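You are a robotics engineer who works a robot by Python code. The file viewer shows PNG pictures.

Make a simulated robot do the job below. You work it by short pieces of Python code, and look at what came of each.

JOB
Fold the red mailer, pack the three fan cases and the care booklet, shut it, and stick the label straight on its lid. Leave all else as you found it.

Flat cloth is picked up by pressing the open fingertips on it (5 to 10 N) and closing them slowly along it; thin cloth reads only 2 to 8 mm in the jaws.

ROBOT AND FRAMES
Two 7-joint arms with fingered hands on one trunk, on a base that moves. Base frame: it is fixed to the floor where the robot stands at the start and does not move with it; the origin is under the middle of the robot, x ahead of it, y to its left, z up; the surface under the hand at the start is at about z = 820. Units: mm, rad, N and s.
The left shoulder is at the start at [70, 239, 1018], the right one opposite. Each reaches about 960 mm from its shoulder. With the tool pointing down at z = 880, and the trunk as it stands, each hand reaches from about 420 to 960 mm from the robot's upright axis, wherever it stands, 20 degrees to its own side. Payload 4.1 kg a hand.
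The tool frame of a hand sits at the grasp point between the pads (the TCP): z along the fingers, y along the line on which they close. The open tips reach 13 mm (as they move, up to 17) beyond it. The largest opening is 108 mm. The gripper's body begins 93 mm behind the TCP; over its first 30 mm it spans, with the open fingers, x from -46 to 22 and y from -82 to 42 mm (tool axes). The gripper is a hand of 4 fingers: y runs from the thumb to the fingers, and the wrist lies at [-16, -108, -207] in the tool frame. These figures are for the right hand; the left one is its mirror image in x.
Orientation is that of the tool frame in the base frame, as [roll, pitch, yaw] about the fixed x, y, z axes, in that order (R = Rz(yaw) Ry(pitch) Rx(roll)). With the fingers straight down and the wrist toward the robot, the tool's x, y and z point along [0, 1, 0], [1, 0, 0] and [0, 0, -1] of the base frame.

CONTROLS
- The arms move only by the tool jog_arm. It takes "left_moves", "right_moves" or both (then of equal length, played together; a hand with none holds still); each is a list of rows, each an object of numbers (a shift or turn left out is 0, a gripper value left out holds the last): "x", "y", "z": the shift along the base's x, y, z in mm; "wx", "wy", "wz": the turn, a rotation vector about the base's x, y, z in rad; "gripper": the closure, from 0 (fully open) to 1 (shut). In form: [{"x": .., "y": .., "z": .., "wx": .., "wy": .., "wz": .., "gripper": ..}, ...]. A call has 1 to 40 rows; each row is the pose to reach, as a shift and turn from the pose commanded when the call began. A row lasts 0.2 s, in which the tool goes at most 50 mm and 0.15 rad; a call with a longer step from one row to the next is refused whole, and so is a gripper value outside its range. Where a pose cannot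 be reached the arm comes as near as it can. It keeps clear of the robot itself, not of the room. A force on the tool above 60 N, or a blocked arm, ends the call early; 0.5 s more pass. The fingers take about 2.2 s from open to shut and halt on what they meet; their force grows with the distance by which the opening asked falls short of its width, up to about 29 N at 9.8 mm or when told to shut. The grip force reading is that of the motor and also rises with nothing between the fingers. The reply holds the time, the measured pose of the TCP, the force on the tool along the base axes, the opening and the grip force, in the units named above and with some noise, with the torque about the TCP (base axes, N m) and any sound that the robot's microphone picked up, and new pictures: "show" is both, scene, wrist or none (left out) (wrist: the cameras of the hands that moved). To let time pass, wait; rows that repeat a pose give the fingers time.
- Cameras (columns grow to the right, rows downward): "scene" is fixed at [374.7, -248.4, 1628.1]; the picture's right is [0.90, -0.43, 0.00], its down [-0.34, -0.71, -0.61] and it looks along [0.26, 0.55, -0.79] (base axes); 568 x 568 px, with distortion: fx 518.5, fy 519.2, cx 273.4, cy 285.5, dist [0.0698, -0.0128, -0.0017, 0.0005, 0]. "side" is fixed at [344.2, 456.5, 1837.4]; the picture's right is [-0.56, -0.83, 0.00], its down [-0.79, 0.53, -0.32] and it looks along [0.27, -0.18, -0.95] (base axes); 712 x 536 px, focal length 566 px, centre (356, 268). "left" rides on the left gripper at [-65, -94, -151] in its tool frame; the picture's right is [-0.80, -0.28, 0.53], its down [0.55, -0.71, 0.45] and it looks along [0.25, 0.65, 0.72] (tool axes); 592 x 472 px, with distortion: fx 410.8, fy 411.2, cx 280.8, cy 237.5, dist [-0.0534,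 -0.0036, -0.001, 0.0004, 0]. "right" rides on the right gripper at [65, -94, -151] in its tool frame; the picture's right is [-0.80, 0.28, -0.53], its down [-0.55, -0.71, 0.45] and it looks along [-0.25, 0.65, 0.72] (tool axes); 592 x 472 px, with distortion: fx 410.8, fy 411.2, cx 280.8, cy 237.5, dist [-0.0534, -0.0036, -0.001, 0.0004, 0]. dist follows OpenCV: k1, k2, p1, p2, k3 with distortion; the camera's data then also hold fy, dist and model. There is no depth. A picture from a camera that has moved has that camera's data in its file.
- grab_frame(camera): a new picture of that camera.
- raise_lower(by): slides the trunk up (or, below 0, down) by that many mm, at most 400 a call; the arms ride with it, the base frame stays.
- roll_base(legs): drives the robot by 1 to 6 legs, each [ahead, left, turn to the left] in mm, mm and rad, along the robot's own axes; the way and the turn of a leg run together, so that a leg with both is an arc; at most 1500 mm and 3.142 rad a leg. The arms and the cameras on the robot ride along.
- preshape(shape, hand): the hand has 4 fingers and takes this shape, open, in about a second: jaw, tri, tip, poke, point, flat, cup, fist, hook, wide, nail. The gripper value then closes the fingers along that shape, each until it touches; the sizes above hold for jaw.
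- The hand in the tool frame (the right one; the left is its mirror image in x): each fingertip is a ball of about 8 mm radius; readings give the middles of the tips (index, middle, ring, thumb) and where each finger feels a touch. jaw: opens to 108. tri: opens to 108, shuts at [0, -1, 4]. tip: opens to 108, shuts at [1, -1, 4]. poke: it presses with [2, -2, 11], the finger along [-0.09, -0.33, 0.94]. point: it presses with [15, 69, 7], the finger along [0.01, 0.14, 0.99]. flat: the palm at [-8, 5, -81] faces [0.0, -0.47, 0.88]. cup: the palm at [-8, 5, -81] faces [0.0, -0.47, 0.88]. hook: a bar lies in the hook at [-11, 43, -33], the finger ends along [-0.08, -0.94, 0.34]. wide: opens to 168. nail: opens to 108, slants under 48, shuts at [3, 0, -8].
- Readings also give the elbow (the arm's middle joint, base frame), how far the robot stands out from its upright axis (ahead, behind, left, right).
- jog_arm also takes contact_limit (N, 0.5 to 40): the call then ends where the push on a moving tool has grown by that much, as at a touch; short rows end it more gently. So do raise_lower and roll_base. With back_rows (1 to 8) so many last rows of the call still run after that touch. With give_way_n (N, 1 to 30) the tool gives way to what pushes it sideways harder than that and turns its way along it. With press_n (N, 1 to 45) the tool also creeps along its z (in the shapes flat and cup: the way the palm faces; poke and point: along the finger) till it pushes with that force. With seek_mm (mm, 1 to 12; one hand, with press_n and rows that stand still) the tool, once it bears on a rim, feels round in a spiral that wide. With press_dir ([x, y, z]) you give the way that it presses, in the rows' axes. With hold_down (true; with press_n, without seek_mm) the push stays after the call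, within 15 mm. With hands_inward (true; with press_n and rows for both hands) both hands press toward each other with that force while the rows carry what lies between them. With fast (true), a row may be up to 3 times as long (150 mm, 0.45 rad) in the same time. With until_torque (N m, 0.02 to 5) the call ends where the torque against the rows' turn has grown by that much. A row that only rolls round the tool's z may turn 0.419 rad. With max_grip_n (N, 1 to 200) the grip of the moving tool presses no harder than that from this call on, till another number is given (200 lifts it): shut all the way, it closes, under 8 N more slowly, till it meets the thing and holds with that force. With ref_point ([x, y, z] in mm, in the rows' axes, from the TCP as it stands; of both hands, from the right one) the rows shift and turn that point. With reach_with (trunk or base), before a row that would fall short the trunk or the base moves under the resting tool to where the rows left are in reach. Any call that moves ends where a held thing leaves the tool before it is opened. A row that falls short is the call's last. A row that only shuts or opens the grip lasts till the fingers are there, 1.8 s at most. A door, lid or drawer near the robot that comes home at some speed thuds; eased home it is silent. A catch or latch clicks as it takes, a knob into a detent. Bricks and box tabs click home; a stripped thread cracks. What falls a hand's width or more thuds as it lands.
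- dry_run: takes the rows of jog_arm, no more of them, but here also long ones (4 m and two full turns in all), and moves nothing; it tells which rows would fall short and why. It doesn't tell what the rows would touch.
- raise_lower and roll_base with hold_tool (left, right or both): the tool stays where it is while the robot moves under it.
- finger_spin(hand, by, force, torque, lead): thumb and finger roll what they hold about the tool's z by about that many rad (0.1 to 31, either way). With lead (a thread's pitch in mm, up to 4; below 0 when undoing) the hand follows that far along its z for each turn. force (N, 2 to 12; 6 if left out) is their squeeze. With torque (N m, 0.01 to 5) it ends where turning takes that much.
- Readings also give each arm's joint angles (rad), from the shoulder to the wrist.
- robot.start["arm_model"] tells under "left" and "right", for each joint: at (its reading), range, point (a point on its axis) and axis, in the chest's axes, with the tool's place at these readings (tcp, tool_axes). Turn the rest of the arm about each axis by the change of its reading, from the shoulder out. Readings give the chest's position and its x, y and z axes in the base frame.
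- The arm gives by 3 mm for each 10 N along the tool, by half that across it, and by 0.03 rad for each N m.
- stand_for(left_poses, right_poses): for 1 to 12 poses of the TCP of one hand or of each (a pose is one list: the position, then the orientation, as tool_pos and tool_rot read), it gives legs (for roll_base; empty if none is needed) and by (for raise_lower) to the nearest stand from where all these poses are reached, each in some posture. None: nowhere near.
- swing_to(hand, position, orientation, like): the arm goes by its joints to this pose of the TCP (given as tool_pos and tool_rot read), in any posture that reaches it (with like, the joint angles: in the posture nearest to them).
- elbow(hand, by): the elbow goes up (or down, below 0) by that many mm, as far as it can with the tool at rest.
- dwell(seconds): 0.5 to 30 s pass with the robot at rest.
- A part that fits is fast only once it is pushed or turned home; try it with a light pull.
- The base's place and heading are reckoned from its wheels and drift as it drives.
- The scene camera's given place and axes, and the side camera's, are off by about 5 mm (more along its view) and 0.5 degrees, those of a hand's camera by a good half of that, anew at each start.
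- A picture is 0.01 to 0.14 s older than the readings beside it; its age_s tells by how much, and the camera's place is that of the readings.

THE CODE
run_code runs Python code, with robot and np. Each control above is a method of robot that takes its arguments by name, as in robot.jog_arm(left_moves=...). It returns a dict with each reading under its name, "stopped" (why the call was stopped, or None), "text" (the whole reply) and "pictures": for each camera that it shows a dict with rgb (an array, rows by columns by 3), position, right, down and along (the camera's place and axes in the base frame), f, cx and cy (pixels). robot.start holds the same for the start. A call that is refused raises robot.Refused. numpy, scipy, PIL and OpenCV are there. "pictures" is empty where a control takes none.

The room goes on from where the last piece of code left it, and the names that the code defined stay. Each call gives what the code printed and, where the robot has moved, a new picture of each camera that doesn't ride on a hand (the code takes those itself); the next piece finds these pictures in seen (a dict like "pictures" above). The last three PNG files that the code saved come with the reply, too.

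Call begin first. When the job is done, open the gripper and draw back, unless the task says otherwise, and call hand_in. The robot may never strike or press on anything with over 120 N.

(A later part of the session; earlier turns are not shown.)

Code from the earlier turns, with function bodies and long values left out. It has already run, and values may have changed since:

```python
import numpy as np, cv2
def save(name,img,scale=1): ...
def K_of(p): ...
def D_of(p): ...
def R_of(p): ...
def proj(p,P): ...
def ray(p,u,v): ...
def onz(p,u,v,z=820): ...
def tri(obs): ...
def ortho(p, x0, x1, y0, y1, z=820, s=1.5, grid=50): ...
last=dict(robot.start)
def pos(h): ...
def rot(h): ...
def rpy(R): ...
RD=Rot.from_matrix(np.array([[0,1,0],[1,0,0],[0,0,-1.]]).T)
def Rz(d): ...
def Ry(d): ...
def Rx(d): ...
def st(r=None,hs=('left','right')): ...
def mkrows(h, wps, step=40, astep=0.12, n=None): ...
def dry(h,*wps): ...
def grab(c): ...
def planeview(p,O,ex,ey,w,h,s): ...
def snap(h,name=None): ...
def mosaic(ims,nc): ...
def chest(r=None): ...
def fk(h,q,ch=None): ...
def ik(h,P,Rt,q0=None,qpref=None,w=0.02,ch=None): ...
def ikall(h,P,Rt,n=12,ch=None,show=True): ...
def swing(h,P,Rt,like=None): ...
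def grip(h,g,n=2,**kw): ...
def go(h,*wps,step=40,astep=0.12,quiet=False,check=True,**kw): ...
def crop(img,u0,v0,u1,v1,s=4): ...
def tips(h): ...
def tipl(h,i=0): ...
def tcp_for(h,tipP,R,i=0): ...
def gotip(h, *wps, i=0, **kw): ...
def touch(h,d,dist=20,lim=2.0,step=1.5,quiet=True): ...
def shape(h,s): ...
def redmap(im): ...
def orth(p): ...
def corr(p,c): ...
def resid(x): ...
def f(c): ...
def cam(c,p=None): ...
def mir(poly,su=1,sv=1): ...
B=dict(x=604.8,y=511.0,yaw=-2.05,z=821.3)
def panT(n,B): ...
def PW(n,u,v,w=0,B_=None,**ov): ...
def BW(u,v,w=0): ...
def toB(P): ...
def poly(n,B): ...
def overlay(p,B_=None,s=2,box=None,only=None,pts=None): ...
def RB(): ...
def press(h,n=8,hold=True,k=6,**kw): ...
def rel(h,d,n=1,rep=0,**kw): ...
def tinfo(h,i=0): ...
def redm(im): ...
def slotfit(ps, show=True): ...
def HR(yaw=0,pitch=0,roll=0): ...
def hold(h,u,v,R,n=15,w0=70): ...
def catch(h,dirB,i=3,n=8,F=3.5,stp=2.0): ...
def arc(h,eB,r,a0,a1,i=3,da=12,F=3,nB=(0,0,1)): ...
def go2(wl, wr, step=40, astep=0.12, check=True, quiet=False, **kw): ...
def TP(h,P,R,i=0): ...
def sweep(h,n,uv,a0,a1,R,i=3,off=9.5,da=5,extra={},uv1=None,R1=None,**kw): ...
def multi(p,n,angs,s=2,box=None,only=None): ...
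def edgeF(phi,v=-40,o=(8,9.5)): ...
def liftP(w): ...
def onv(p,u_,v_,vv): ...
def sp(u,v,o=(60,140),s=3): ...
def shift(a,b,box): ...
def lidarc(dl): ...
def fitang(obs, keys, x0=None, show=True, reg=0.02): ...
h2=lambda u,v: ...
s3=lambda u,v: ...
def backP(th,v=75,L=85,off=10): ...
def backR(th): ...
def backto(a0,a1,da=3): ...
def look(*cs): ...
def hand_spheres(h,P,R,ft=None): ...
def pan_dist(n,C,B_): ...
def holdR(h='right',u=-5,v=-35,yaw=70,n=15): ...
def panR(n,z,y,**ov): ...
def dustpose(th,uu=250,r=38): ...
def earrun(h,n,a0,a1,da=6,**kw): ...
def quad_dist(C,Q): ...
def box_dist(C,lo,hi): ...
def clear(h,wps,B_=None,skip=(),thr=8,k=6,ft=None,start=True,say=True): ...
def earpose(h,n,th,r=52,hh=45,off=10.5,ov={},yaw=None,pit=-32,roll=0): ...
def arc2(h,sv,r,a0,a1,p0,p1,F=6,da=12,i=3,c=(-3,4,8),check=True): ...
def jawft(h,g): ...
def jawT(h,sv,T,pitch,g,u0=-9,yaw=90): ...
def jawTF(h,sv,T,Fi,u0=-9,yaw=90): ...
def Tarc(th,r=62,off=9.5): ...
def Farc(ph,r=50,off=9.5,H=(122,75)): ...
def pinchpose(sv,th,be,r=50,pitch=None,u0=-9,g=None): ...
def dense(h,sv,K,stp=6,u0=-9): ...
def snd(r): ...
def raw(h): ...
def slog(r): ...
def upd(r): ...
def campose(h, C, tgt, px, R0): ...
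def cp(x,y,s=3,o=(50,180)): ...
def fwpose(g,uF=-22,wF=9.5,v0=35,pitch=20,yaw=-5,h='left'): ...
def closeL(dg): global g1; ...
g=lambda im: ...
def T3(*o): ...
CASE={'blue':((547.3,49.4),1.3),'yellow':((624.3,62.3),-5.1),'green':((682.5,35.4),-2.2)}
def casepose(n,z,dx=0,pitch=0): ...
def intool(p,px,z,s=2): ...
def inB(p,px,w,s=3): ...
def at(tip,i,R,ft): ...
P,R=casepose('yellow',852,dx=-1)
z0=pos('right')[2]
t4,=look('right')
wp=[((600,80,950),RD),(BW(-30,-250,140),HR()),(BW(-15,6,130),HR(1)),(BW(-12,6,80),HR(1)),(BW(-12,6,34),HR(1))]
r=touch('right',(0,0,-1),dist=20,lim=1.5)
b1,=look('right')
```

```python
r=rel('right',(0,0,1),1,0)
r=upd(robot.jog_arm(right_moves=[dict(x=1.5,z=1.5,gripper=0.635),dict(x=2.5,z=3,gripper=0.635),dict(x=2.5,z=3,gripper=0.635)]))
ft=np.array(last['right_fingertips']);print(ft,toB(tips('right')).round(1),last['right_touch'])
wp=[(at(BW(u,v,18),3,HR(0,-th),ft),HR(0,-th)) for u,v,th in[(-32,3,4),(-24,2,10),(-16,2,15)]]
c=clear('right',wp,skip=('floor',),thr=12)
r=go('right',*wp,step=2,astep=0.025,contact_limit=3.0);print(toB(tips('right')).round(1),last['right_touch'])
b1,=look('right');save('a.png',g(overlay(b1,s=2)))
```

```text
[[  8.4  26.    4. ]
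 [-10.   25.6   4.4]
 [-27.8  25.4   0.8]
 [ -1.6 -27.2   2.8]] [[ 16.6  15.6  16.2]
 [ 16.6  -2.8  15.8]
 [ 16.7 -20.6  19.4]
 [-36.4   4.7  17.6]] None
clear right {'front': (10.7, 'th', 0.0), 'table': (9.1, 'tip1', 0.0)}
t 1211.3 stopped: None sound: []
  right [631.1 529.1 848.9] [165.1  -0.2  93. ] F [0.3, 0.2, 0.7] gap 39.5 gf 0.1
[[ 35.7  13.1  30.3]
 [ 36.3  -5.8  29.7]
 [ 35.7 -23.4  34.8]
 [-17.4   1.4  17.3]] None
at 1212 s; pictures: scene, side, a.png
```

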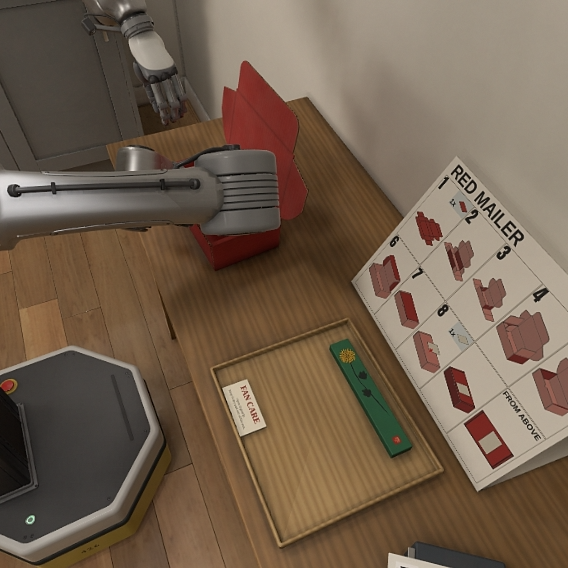

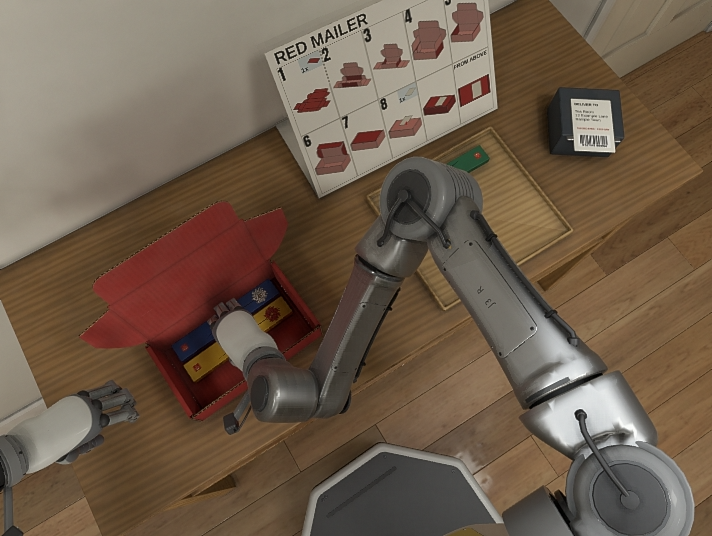

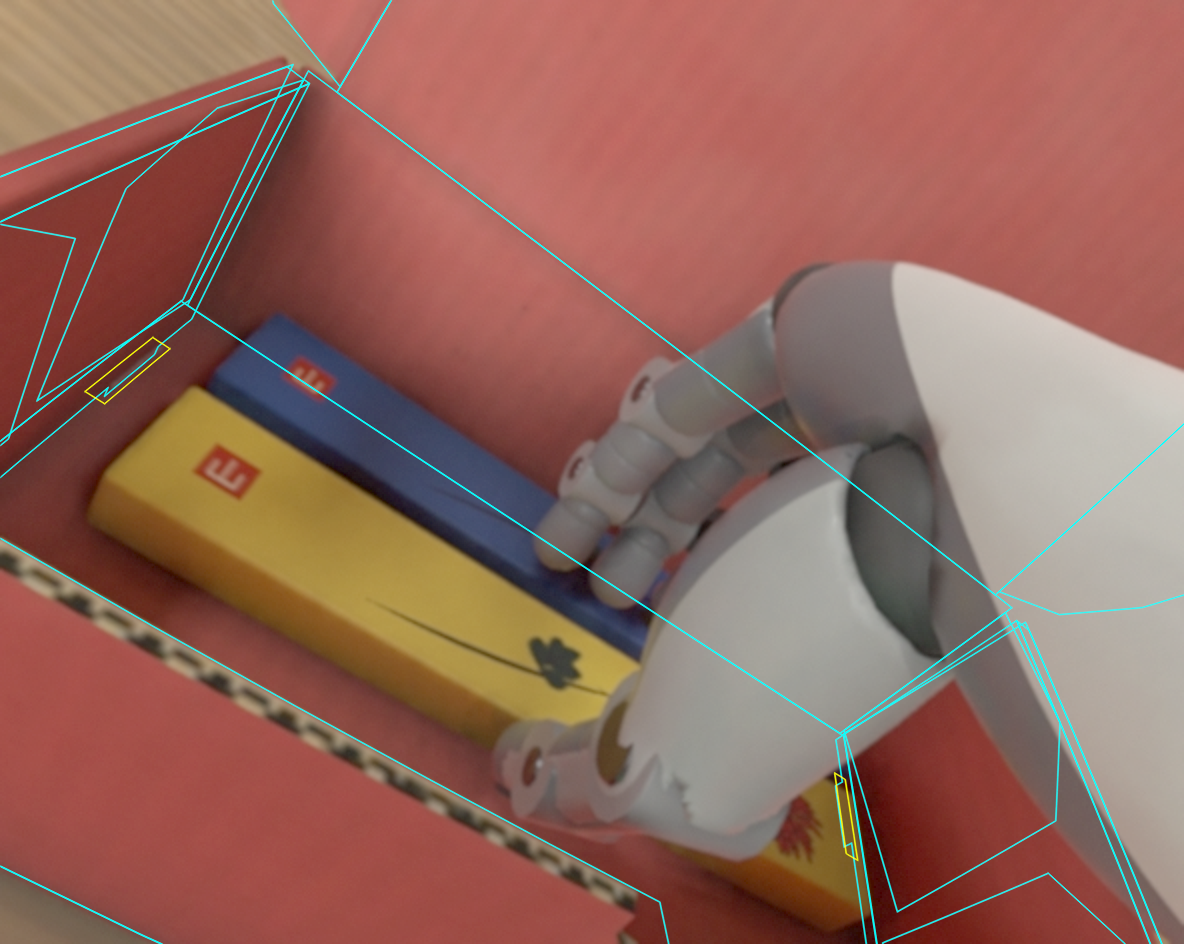

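```python
r=grip('right',0.70,2)
r=touch('right',RB().apply([1,0,0]),dist=7.5,lim=2);print(toB(tips('right')).round(1),last['right_touch'])
go('right',(pos('right')+[-4,0,10],rot('right')),(BW(0,0,70),HR(0,0)),(BW(0,-40,130),HR(0,10),0.98),step=15)
b1,sd=look('right','side');save('a.png',g(overlay(b1,s=3)))
```

```text
[[ 40.2  12.6  29.9]
 [ 39.4  -6.   30.8]
 [ 40.7 -23.7  34. ]
 [ -7.    1.9  19.3]] None
t 1216.8 stopped: None sound: []
  right [624.4 483.5 951.7] [-170.2   -0.1   92.6] F [-0.2, -0.5, -0.1] gap 7.0 gf 2.4
at 1217 s; pictures: scene, side, a.png
```

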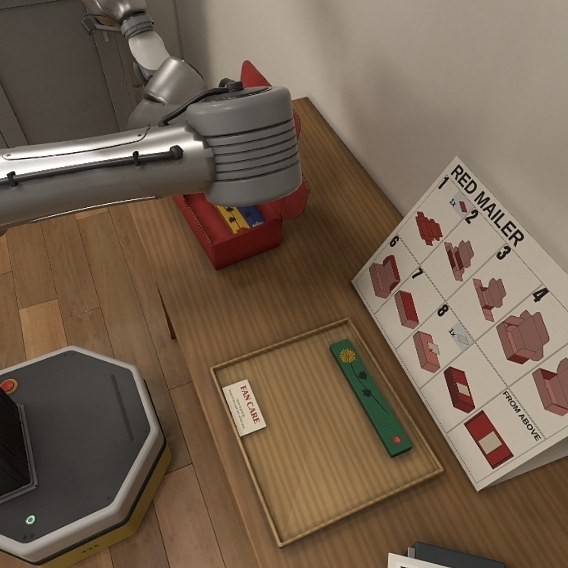

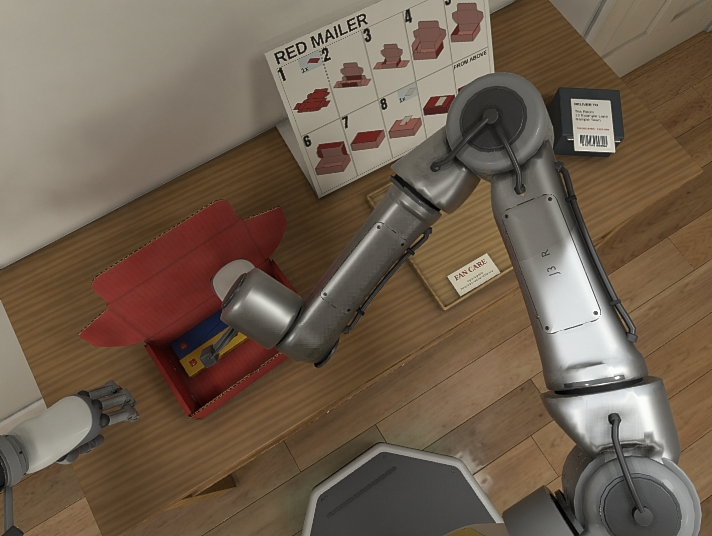

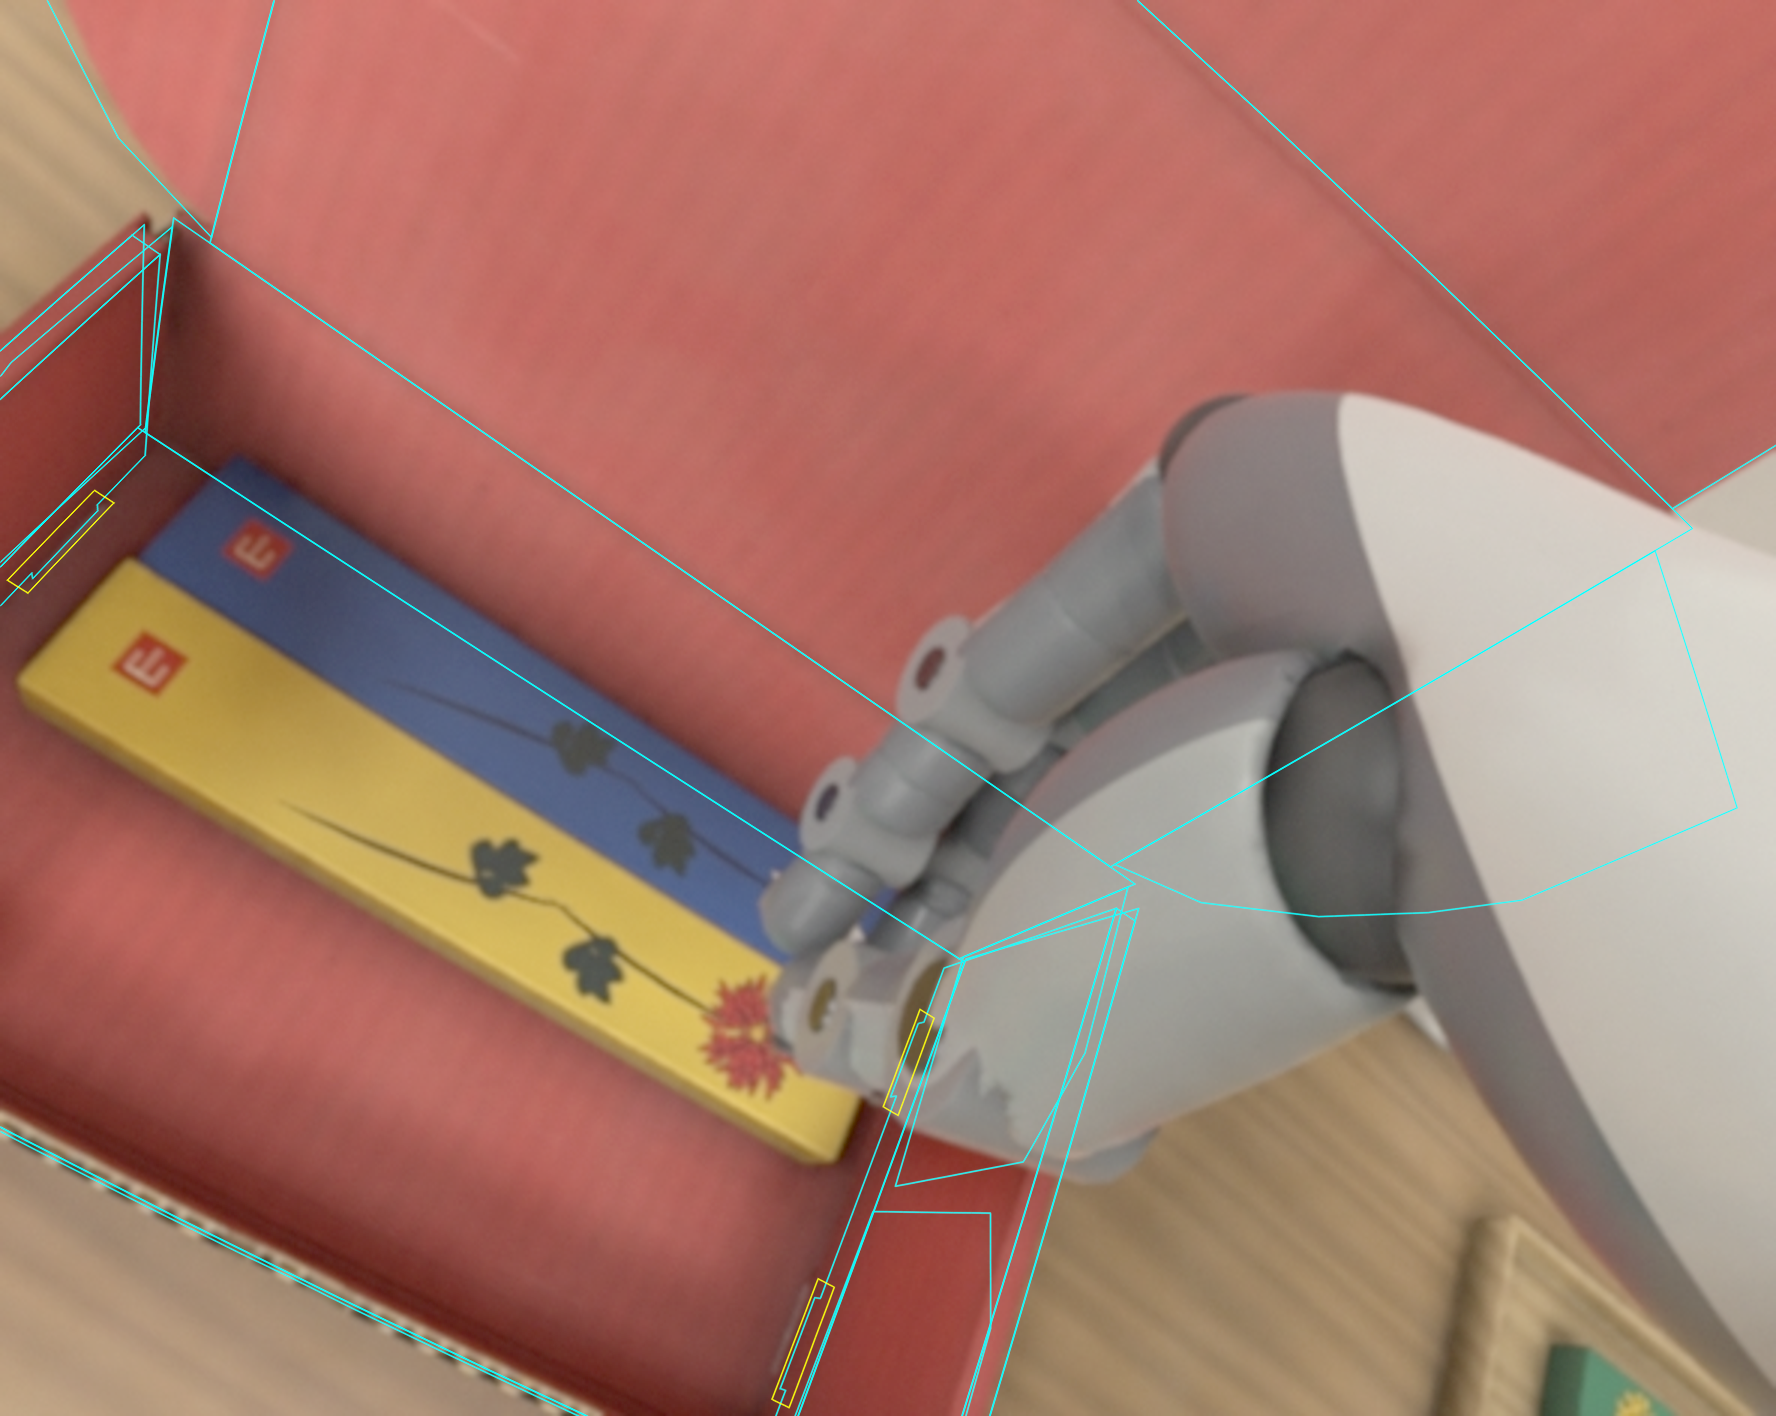

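```python
for n,px,w in[('blueLB',(240,455),19.5),('yelLB',(132,556),19.5),('yelLF',(18,680),19.5),('yelRF',(836,1158),19.5),('front top',(20,1135),73),('front top',(550,1400),73),('rimR',(965,1400),75.5),('rimR',(1008,1400),75.5),('rimL',(0,333),75.5)]: print(n,inB(b1,px,w))
P,R=casepose('green',885,dx=-4);P=P+[0,-1,0]
wp=[(BW(-30,-220,150),HR(),0.97),((640,80,950),R),(P,R),(P-[0,0,22],R)]
clear('right',wp)
go('right',*wp)
r=touch('right',(0,0,-1),dist=14,lim=1.2,step=1);st(r,('right',));print(tips('right').round(1),last['right_touch'])
t4,=look('right');st(None,('right',));save('a.png',t4['rgb'],2)
```

```text
blueLB [ 70.6 100.7  19.5]
yelLB [ 35.9 103.   19.5]
yelLF [  0.5 103.2  19.5]
yelRF [   0.1 -103.    19.5]
front top [-70.7  46.   73. ]
front top [-71.2 -45.8  73. ]
rimR [ -42.2 -120.2   75.5]
rimR [ -38.7 -129.5   75.5]
rimL [ 36.  129.   75.5]
clear right {'tray': (0.7, 'tip0', 4.0)}
t 1221.5 stopped: None sound: []
  right [680.   40.  860.7] [-179.9   -0.1   87.7] F [-1.3, -0.6, 0.1] gap 2.0 gf 0.1
t 1224.2 stopped: stopped in row 11 (right hand): the force on the tool changed by as much as was asked; the commanded pose now lies on the row's line, as far along as the tool got sound: []
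  right [679.   41.1 854.2] [-179.9   -0.1   87.7] F [0.0, 0.6, 0.4] gap 2.5 gf 0.1
[[688.3  48.8 850.4]
 [688.9  30.8 850.1]
 [687.8  12.6 853.9]
 [668.8  42.7 850.7]] None
t 1224.8 stopped: None sound: []
  right [679.   41.2 854.2] [-179.9   -0.1   87.7] F [-0.4, 0.6, 1.4] gap 2.5 gf 0.0
at 1225 s; pictures: scene, side, a.png
```

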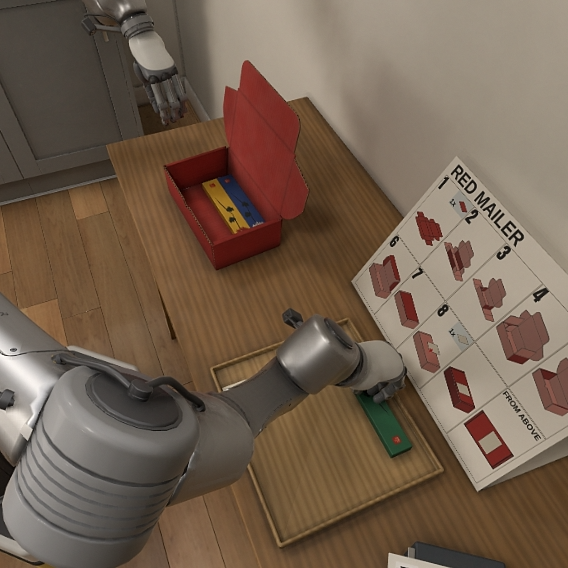

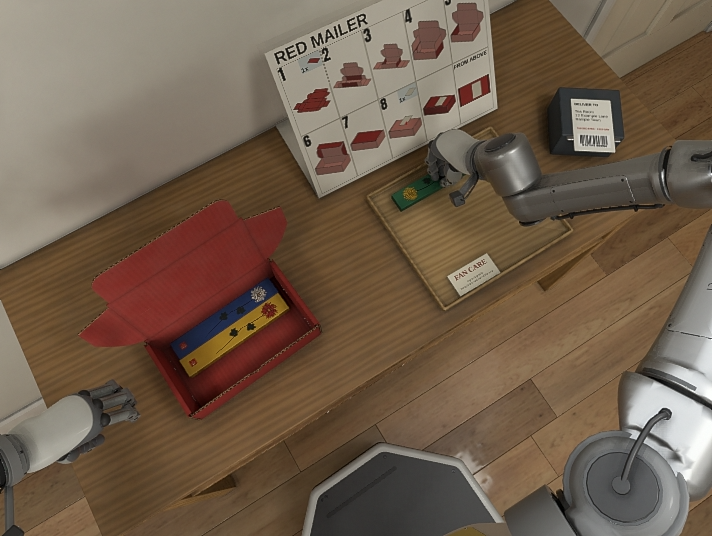

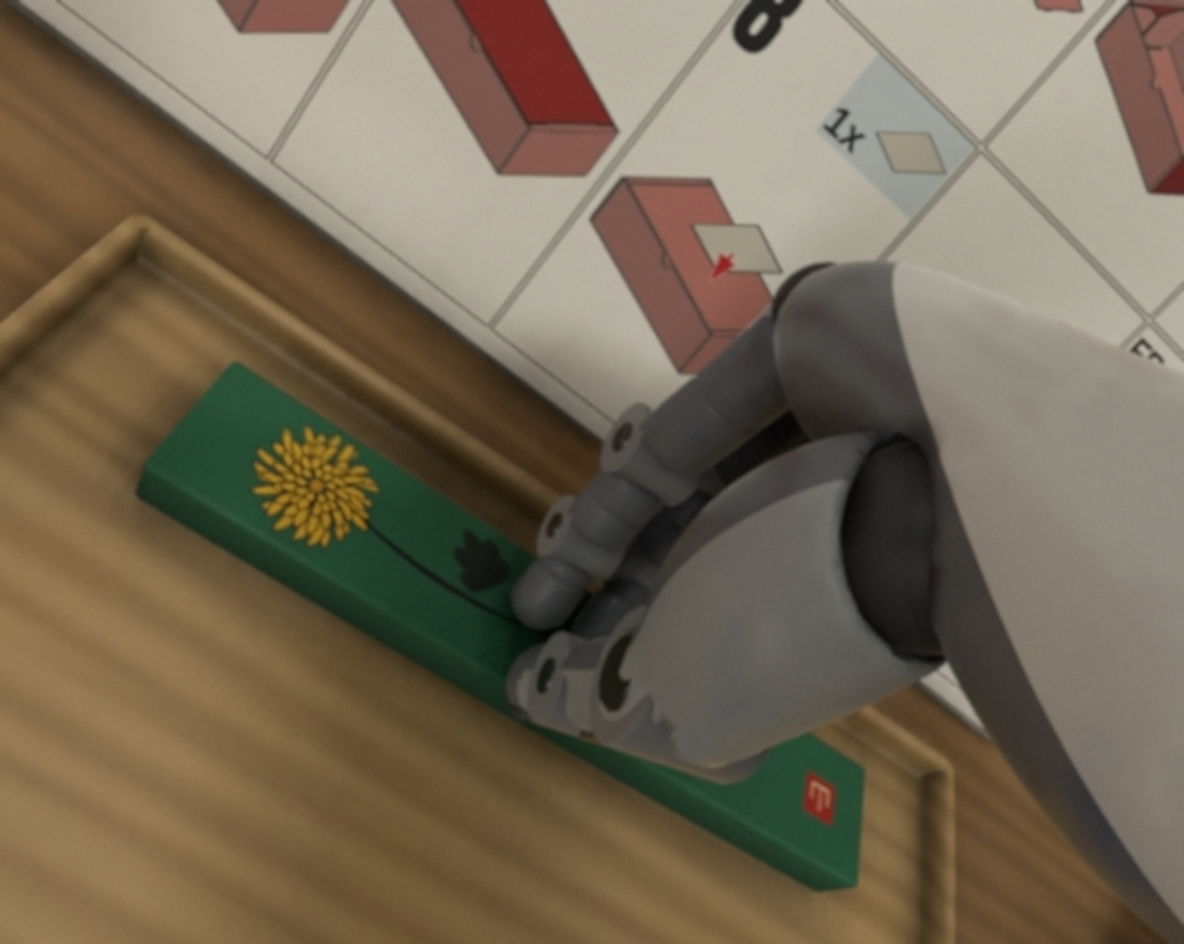

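```python
rows=[dict(z=0.)]*3+[dict(x=-3.5*(k+1),y=0.13*(k+1)) for k in range(10)]
r=upd(robot.jog_arm(right_moves=rows,press_n=2,press_dir=[0,0,-1]));st(r,('right',));print(last['right_touch'])
rel('right',(0,0,35),3,1)
r=grip('right',0.59,3)
t4,sc=look('right','scene');st(None,('right',))
save('a.png',np.hstack([ortho(p,560,760,-140,200,z=843,s=2.8,grid=20) for p in (t4,sc)]))
```

```text
t 1227.7 stopped: None sound: []
  right [644.4  42.3 852.8] [-179.9   -0.1   87.6] F [-0.5, -0.4, -0.8] gap 2.2 gf 0.1
None
t 1230.7 stopped: None sound: []
  right [644.8  42.7 887.4] [-179.9   -0.1   87.7] F [-0.2, 0.9, 0.6] gap 44.2 gf 0.1
at 1231 s; pictures: scene, side, a.png
```

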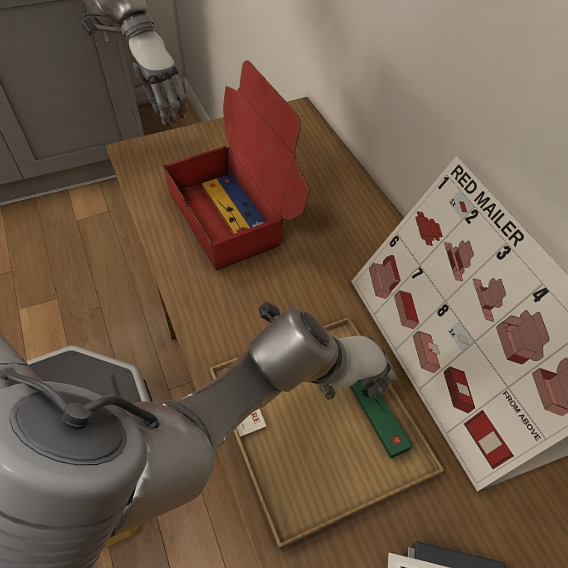

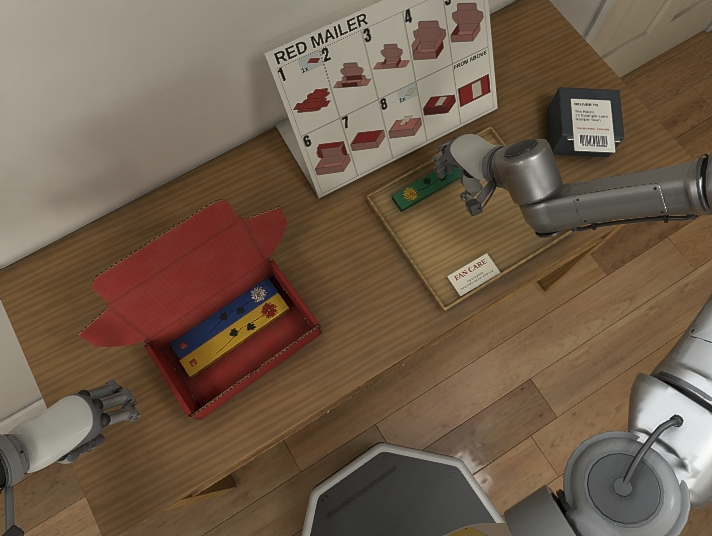

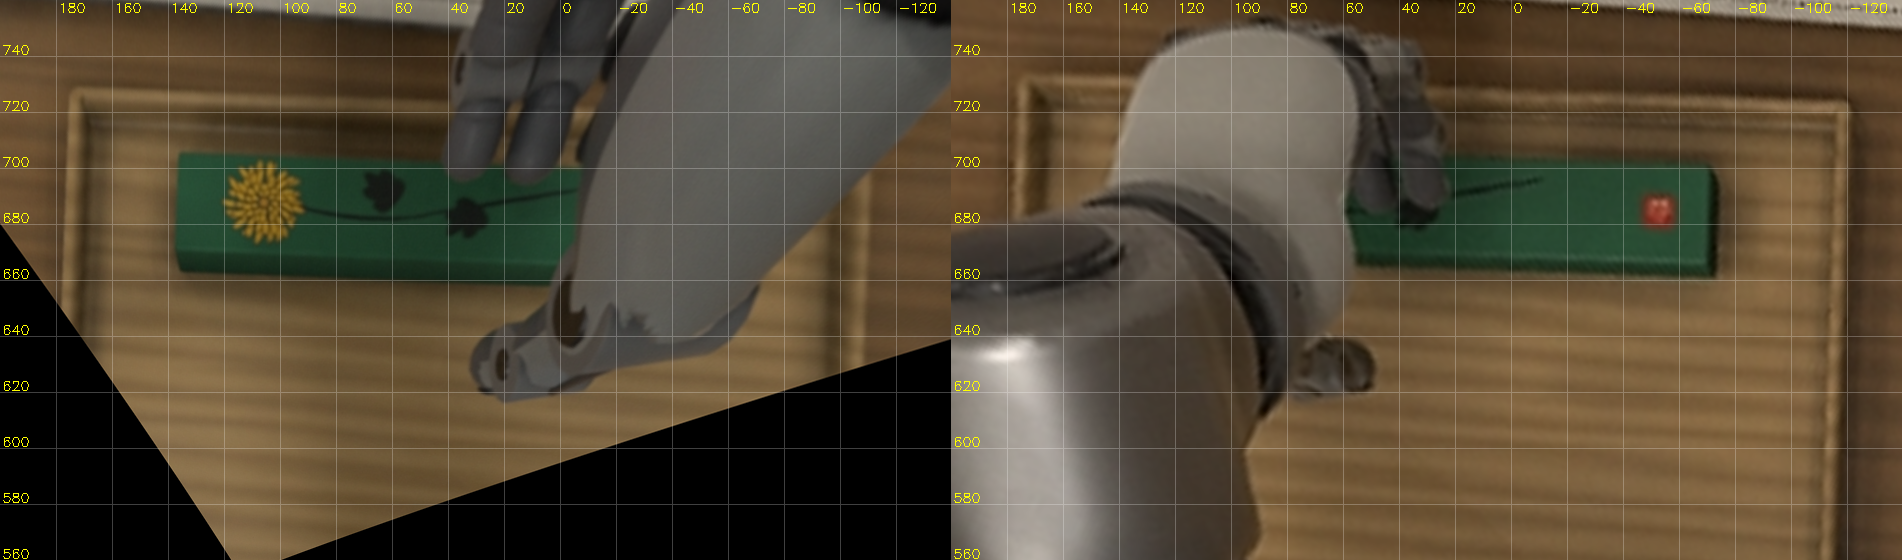

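```python
shape('right','point');ft=np.array(last['right_fingertips']);print(ft)
R=Rz(-2.2)*RD
p0=at((710.5,35,860),0,R,ft)
clear('right',[(p0+[0,0,15],R),(p0-[0,0,24],R)],skip=('tray',))
go('right',(p0+[0,0,15],R),(p0,R),(p0,R),step=15)
print(tips('right').round(1))
t4,=look('right');save('a.png',t4['rgb'],2)
r=touch('right',(0,0,-1),dist=22,lim=1.5,step=1.5);st(r,('right',));print(tips('right').round(1),last['right_touch'])
t5,=look('right');save('b.png',t5['rgb'],2)
```

```text
[[ 15.7  66.9  -0.2]
 [-10.9  -8.5 -62. ]
 [-27.2 -10.2 -68.2]
 [ 11.4  33.6 -28.8]]
clear right {}
t 1234.3 stopped: None sound: []
  right [641.3  21.3 859.5] [-179.9   -0.1   87.7] F [0.0, 0.7, 1.1] gap 103.9 gf 0.0
[[708.8  34.3 859.6]
 [632.5  10.6 921.5]
 [630.1  -5.6 927.7]
 [675.4  31.3 888.3]]
t 1238.2 stopped: None sound: []
  right [642.4  21.2 837.1] [-179.9    0.    87.7] F [0.0, -0.7, -0.3] gap 103.9 gf 0.0
[[709.9  34.2 837.2]
 [633.6  10.6 899.1]
 [631.2  -5.6 905.3]
 [676.5  31.3 865.8]] None
at 1239 s; pictures: scene, side, a.png, b.png
```

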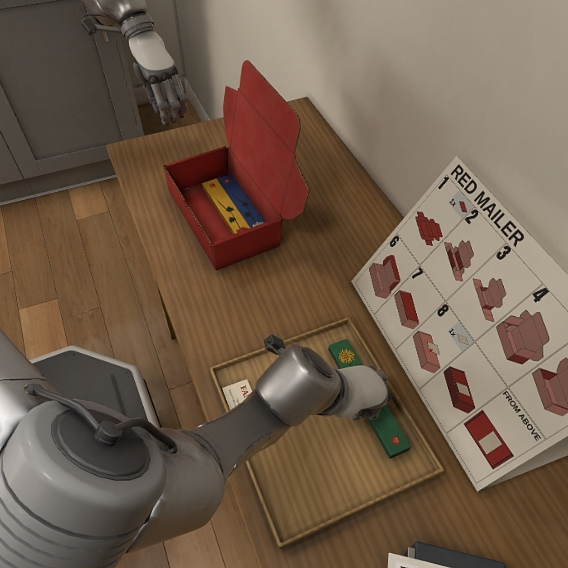

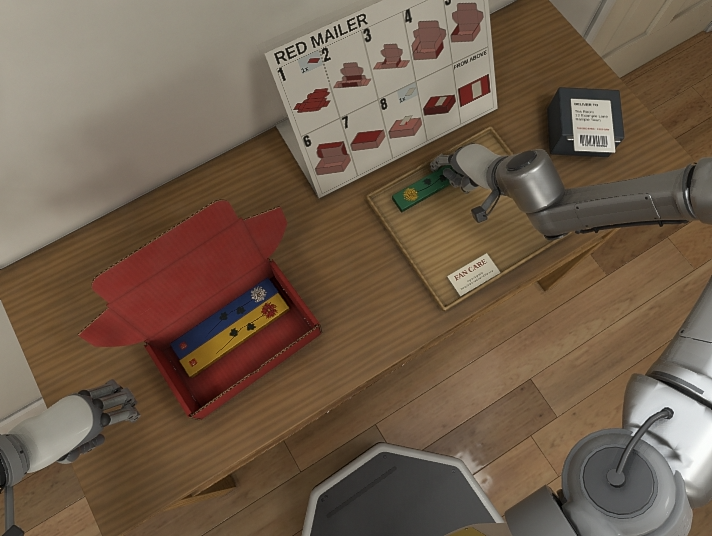

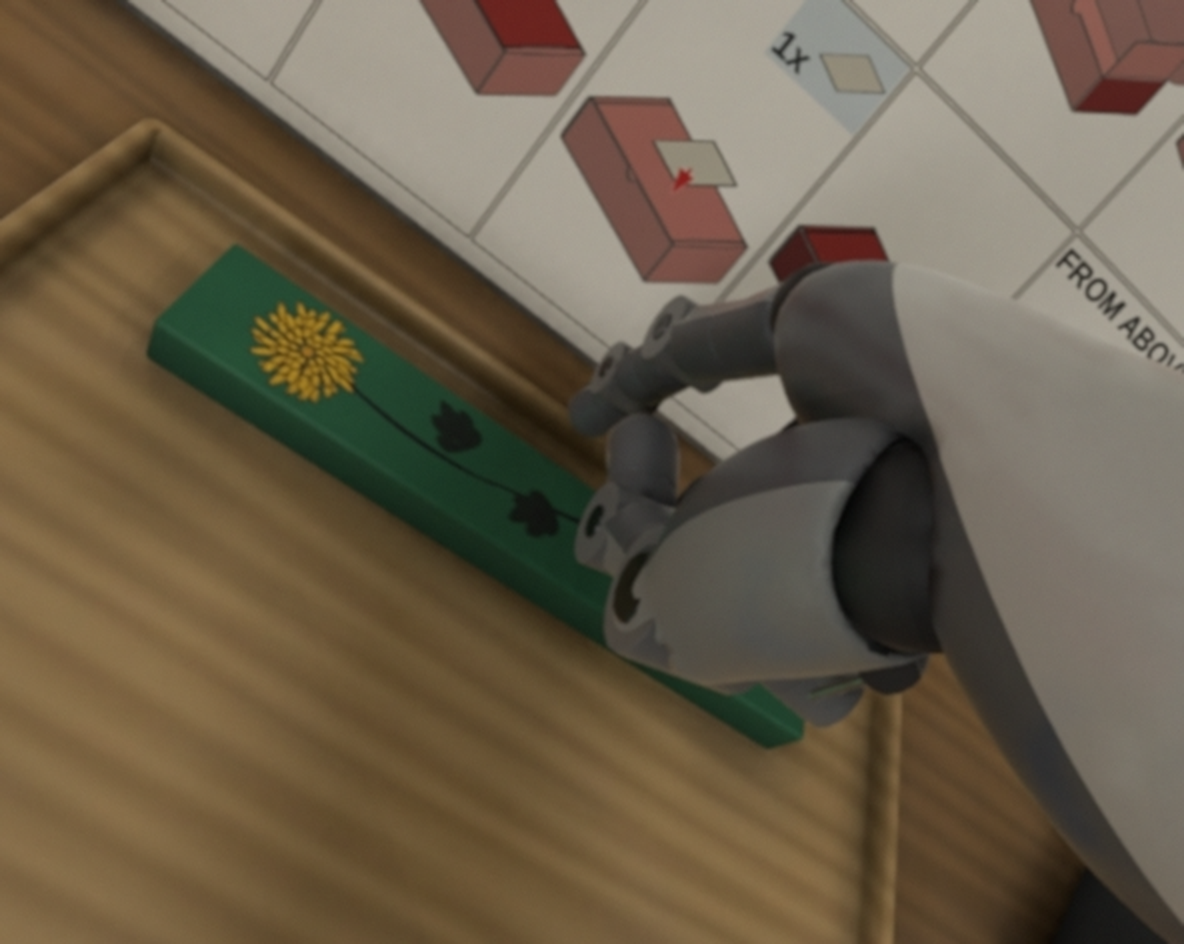

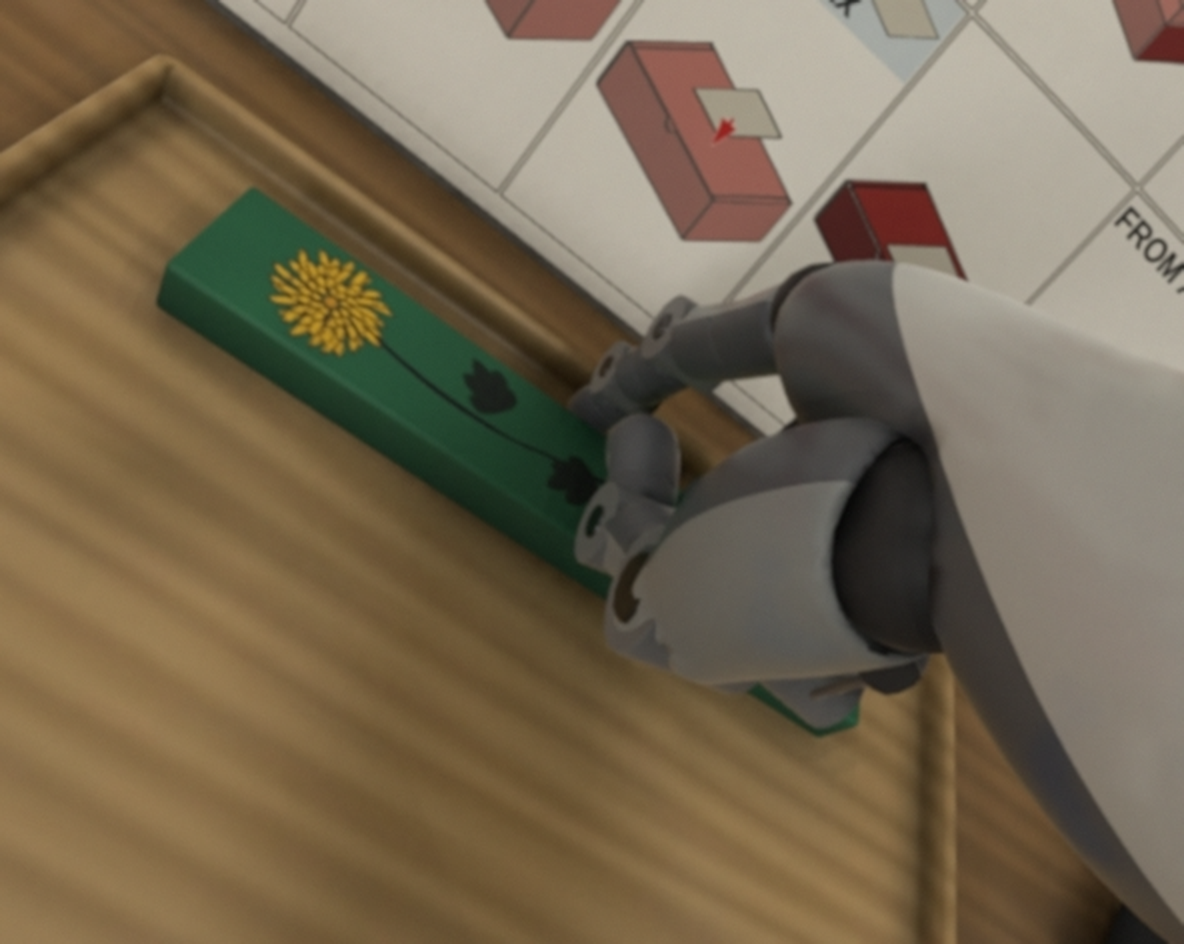

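```python
r=touch('right',Rz(-2.2).apply((-1,0,0)),dist=42,lim=3,step=3);st(r,('right',))
rel('right',(3,0,10),2,0);rel('right',(20,10,50),3,1)
shape('right','jaw');r=grip('right',0.59,3)
t4,sc=look('right','scene');st(None,('right',))
save('a.png',np.hstack([ortho(p,560,760,-140,200,z=843,s=2.8,grid=20) for p in (t4,sc)]))
```

```text
t 1242.0 stopped: None sound: []
  right [599.1  23.1 838.5] [-179.9    0.    87.7] F [-0.4, 0.0, 0.2] gap 103.9 gf 0.1
t 1248.2 stopped: None sound: []
  right [622.8  32.9 897.6] [-179.9   -0.1   87.7] F [-0.6, -0.4, -0.4] gap 44.8 gf 0.0
at 1248 s; pictures: scene, side, a.png
```

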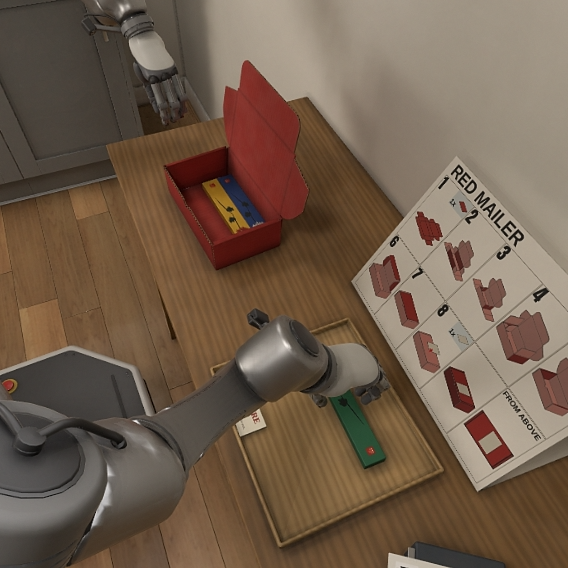

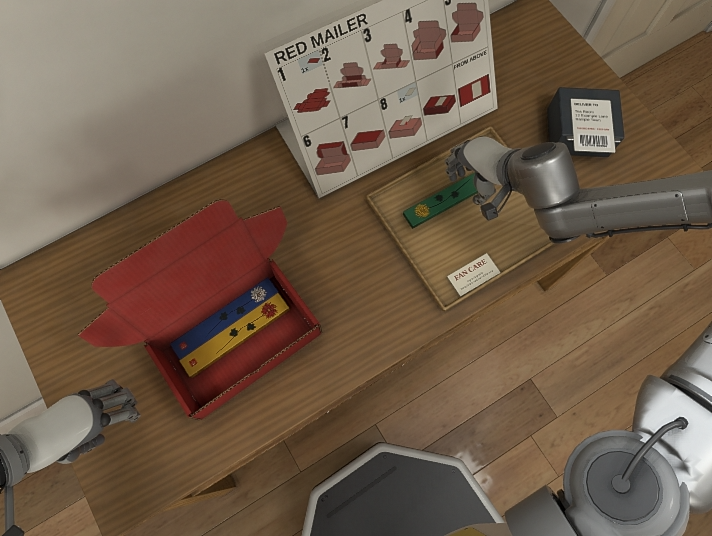

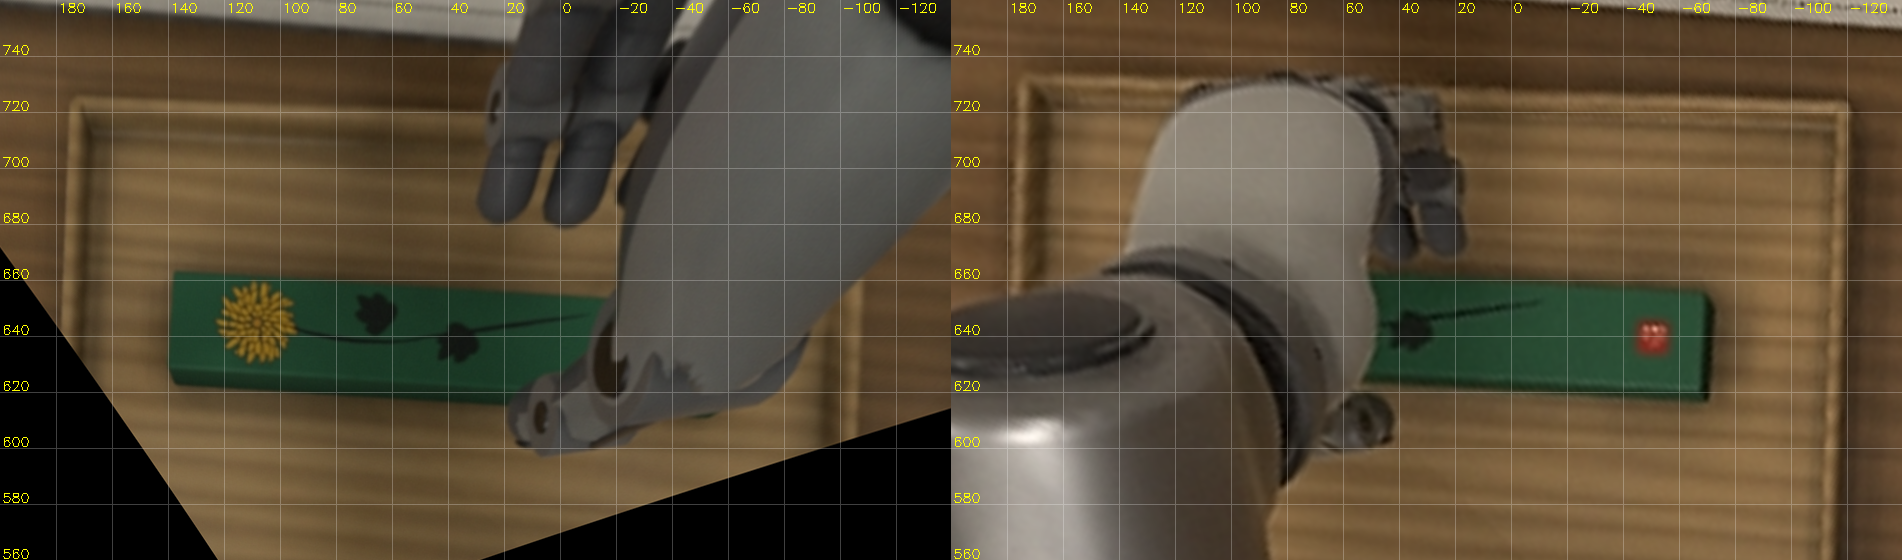

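```python
CASE['green']=((639.7,36.0),-3.6)
P,R=casepose('green',860,dx=1);go('right',(P+[0,0,15],R),(P,R),(P,R),step=15)
r=touch('right',(0,0,-1),dist=pos('right')[2]-841,lim=2,step=2);st(r,('right',));print(last['right_touch'])
r=grip('right',1.0,3,max_grip_n=12);st(r,('right',));print(last['right_touch'])
z0=pos('right')[2]
r=rel('right',(0,0,50),6,2);st(r,('right',));print(last['right_touch'])
t4,=look('right');save('a.png',t4['rgb'],2)
B.update(x=624.2,y=525.2)
for u,pt,w in[(-20,0,33),(-20,-4,31),(-20,-8,30),(-22,-4,31)]:
    print(u,pt,end=' ');clear('right',[(BW(u,6,w),HR(0,pt))],ft=jawft('right',0.64),start=False,skip=('floor',),thr=15)
```

```text
t 1249.7 stopped: None sound: []
  right [641.4  42.7 858.9] [179.9   0.1  86.7] F [-0.3, 0.4, 1.3] gap 44.8 gf 0.1
t 1251.8 stopped: None sound: []
  right [641.5  43.1 843.3] [179.9   0.   86.7] F [-0.5, 0.1, -0.5] gap 44.8 gf 0.1
None
t 1253.3 stopped: None sound: []
  right [641.4  42.9 843.4] [179.9   0.1  86.7] F [0.2, 0.7, -0.7] gap 32.0 gf 11.6
[[8.6, 17.2, 3.4], [-9.2, 16.9, 4.3], [-25.8, 15.8, 2.4], [-2.4, -18.6, 2.6]]
t 1255.4 stopped: None sound: []
  right [642.   41.9 891.7] [179.9   0.1  86.7] F [0.2, 0.5, -0.5] gap 30.9 gf 12.1
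[[8.4, 18.0, 4.0], [-9.7, 17.6, 5.2], [-27.7, 16.0, 1.8], [-2.3, -18.7, 2.7]]
-20 0 clear right {'front': (5.3, 'th', 0.0)}
-20 -4 clear right {'front': (-0.5, 'th', 0.0)}
-20 -8 clear right {'front': (-5.5, 'th', 0.0)}
-22 -4 clear right {'front': (-1.9, 'th', 1.0)}
at 1256 s; pictures: scene, side, a.png
```

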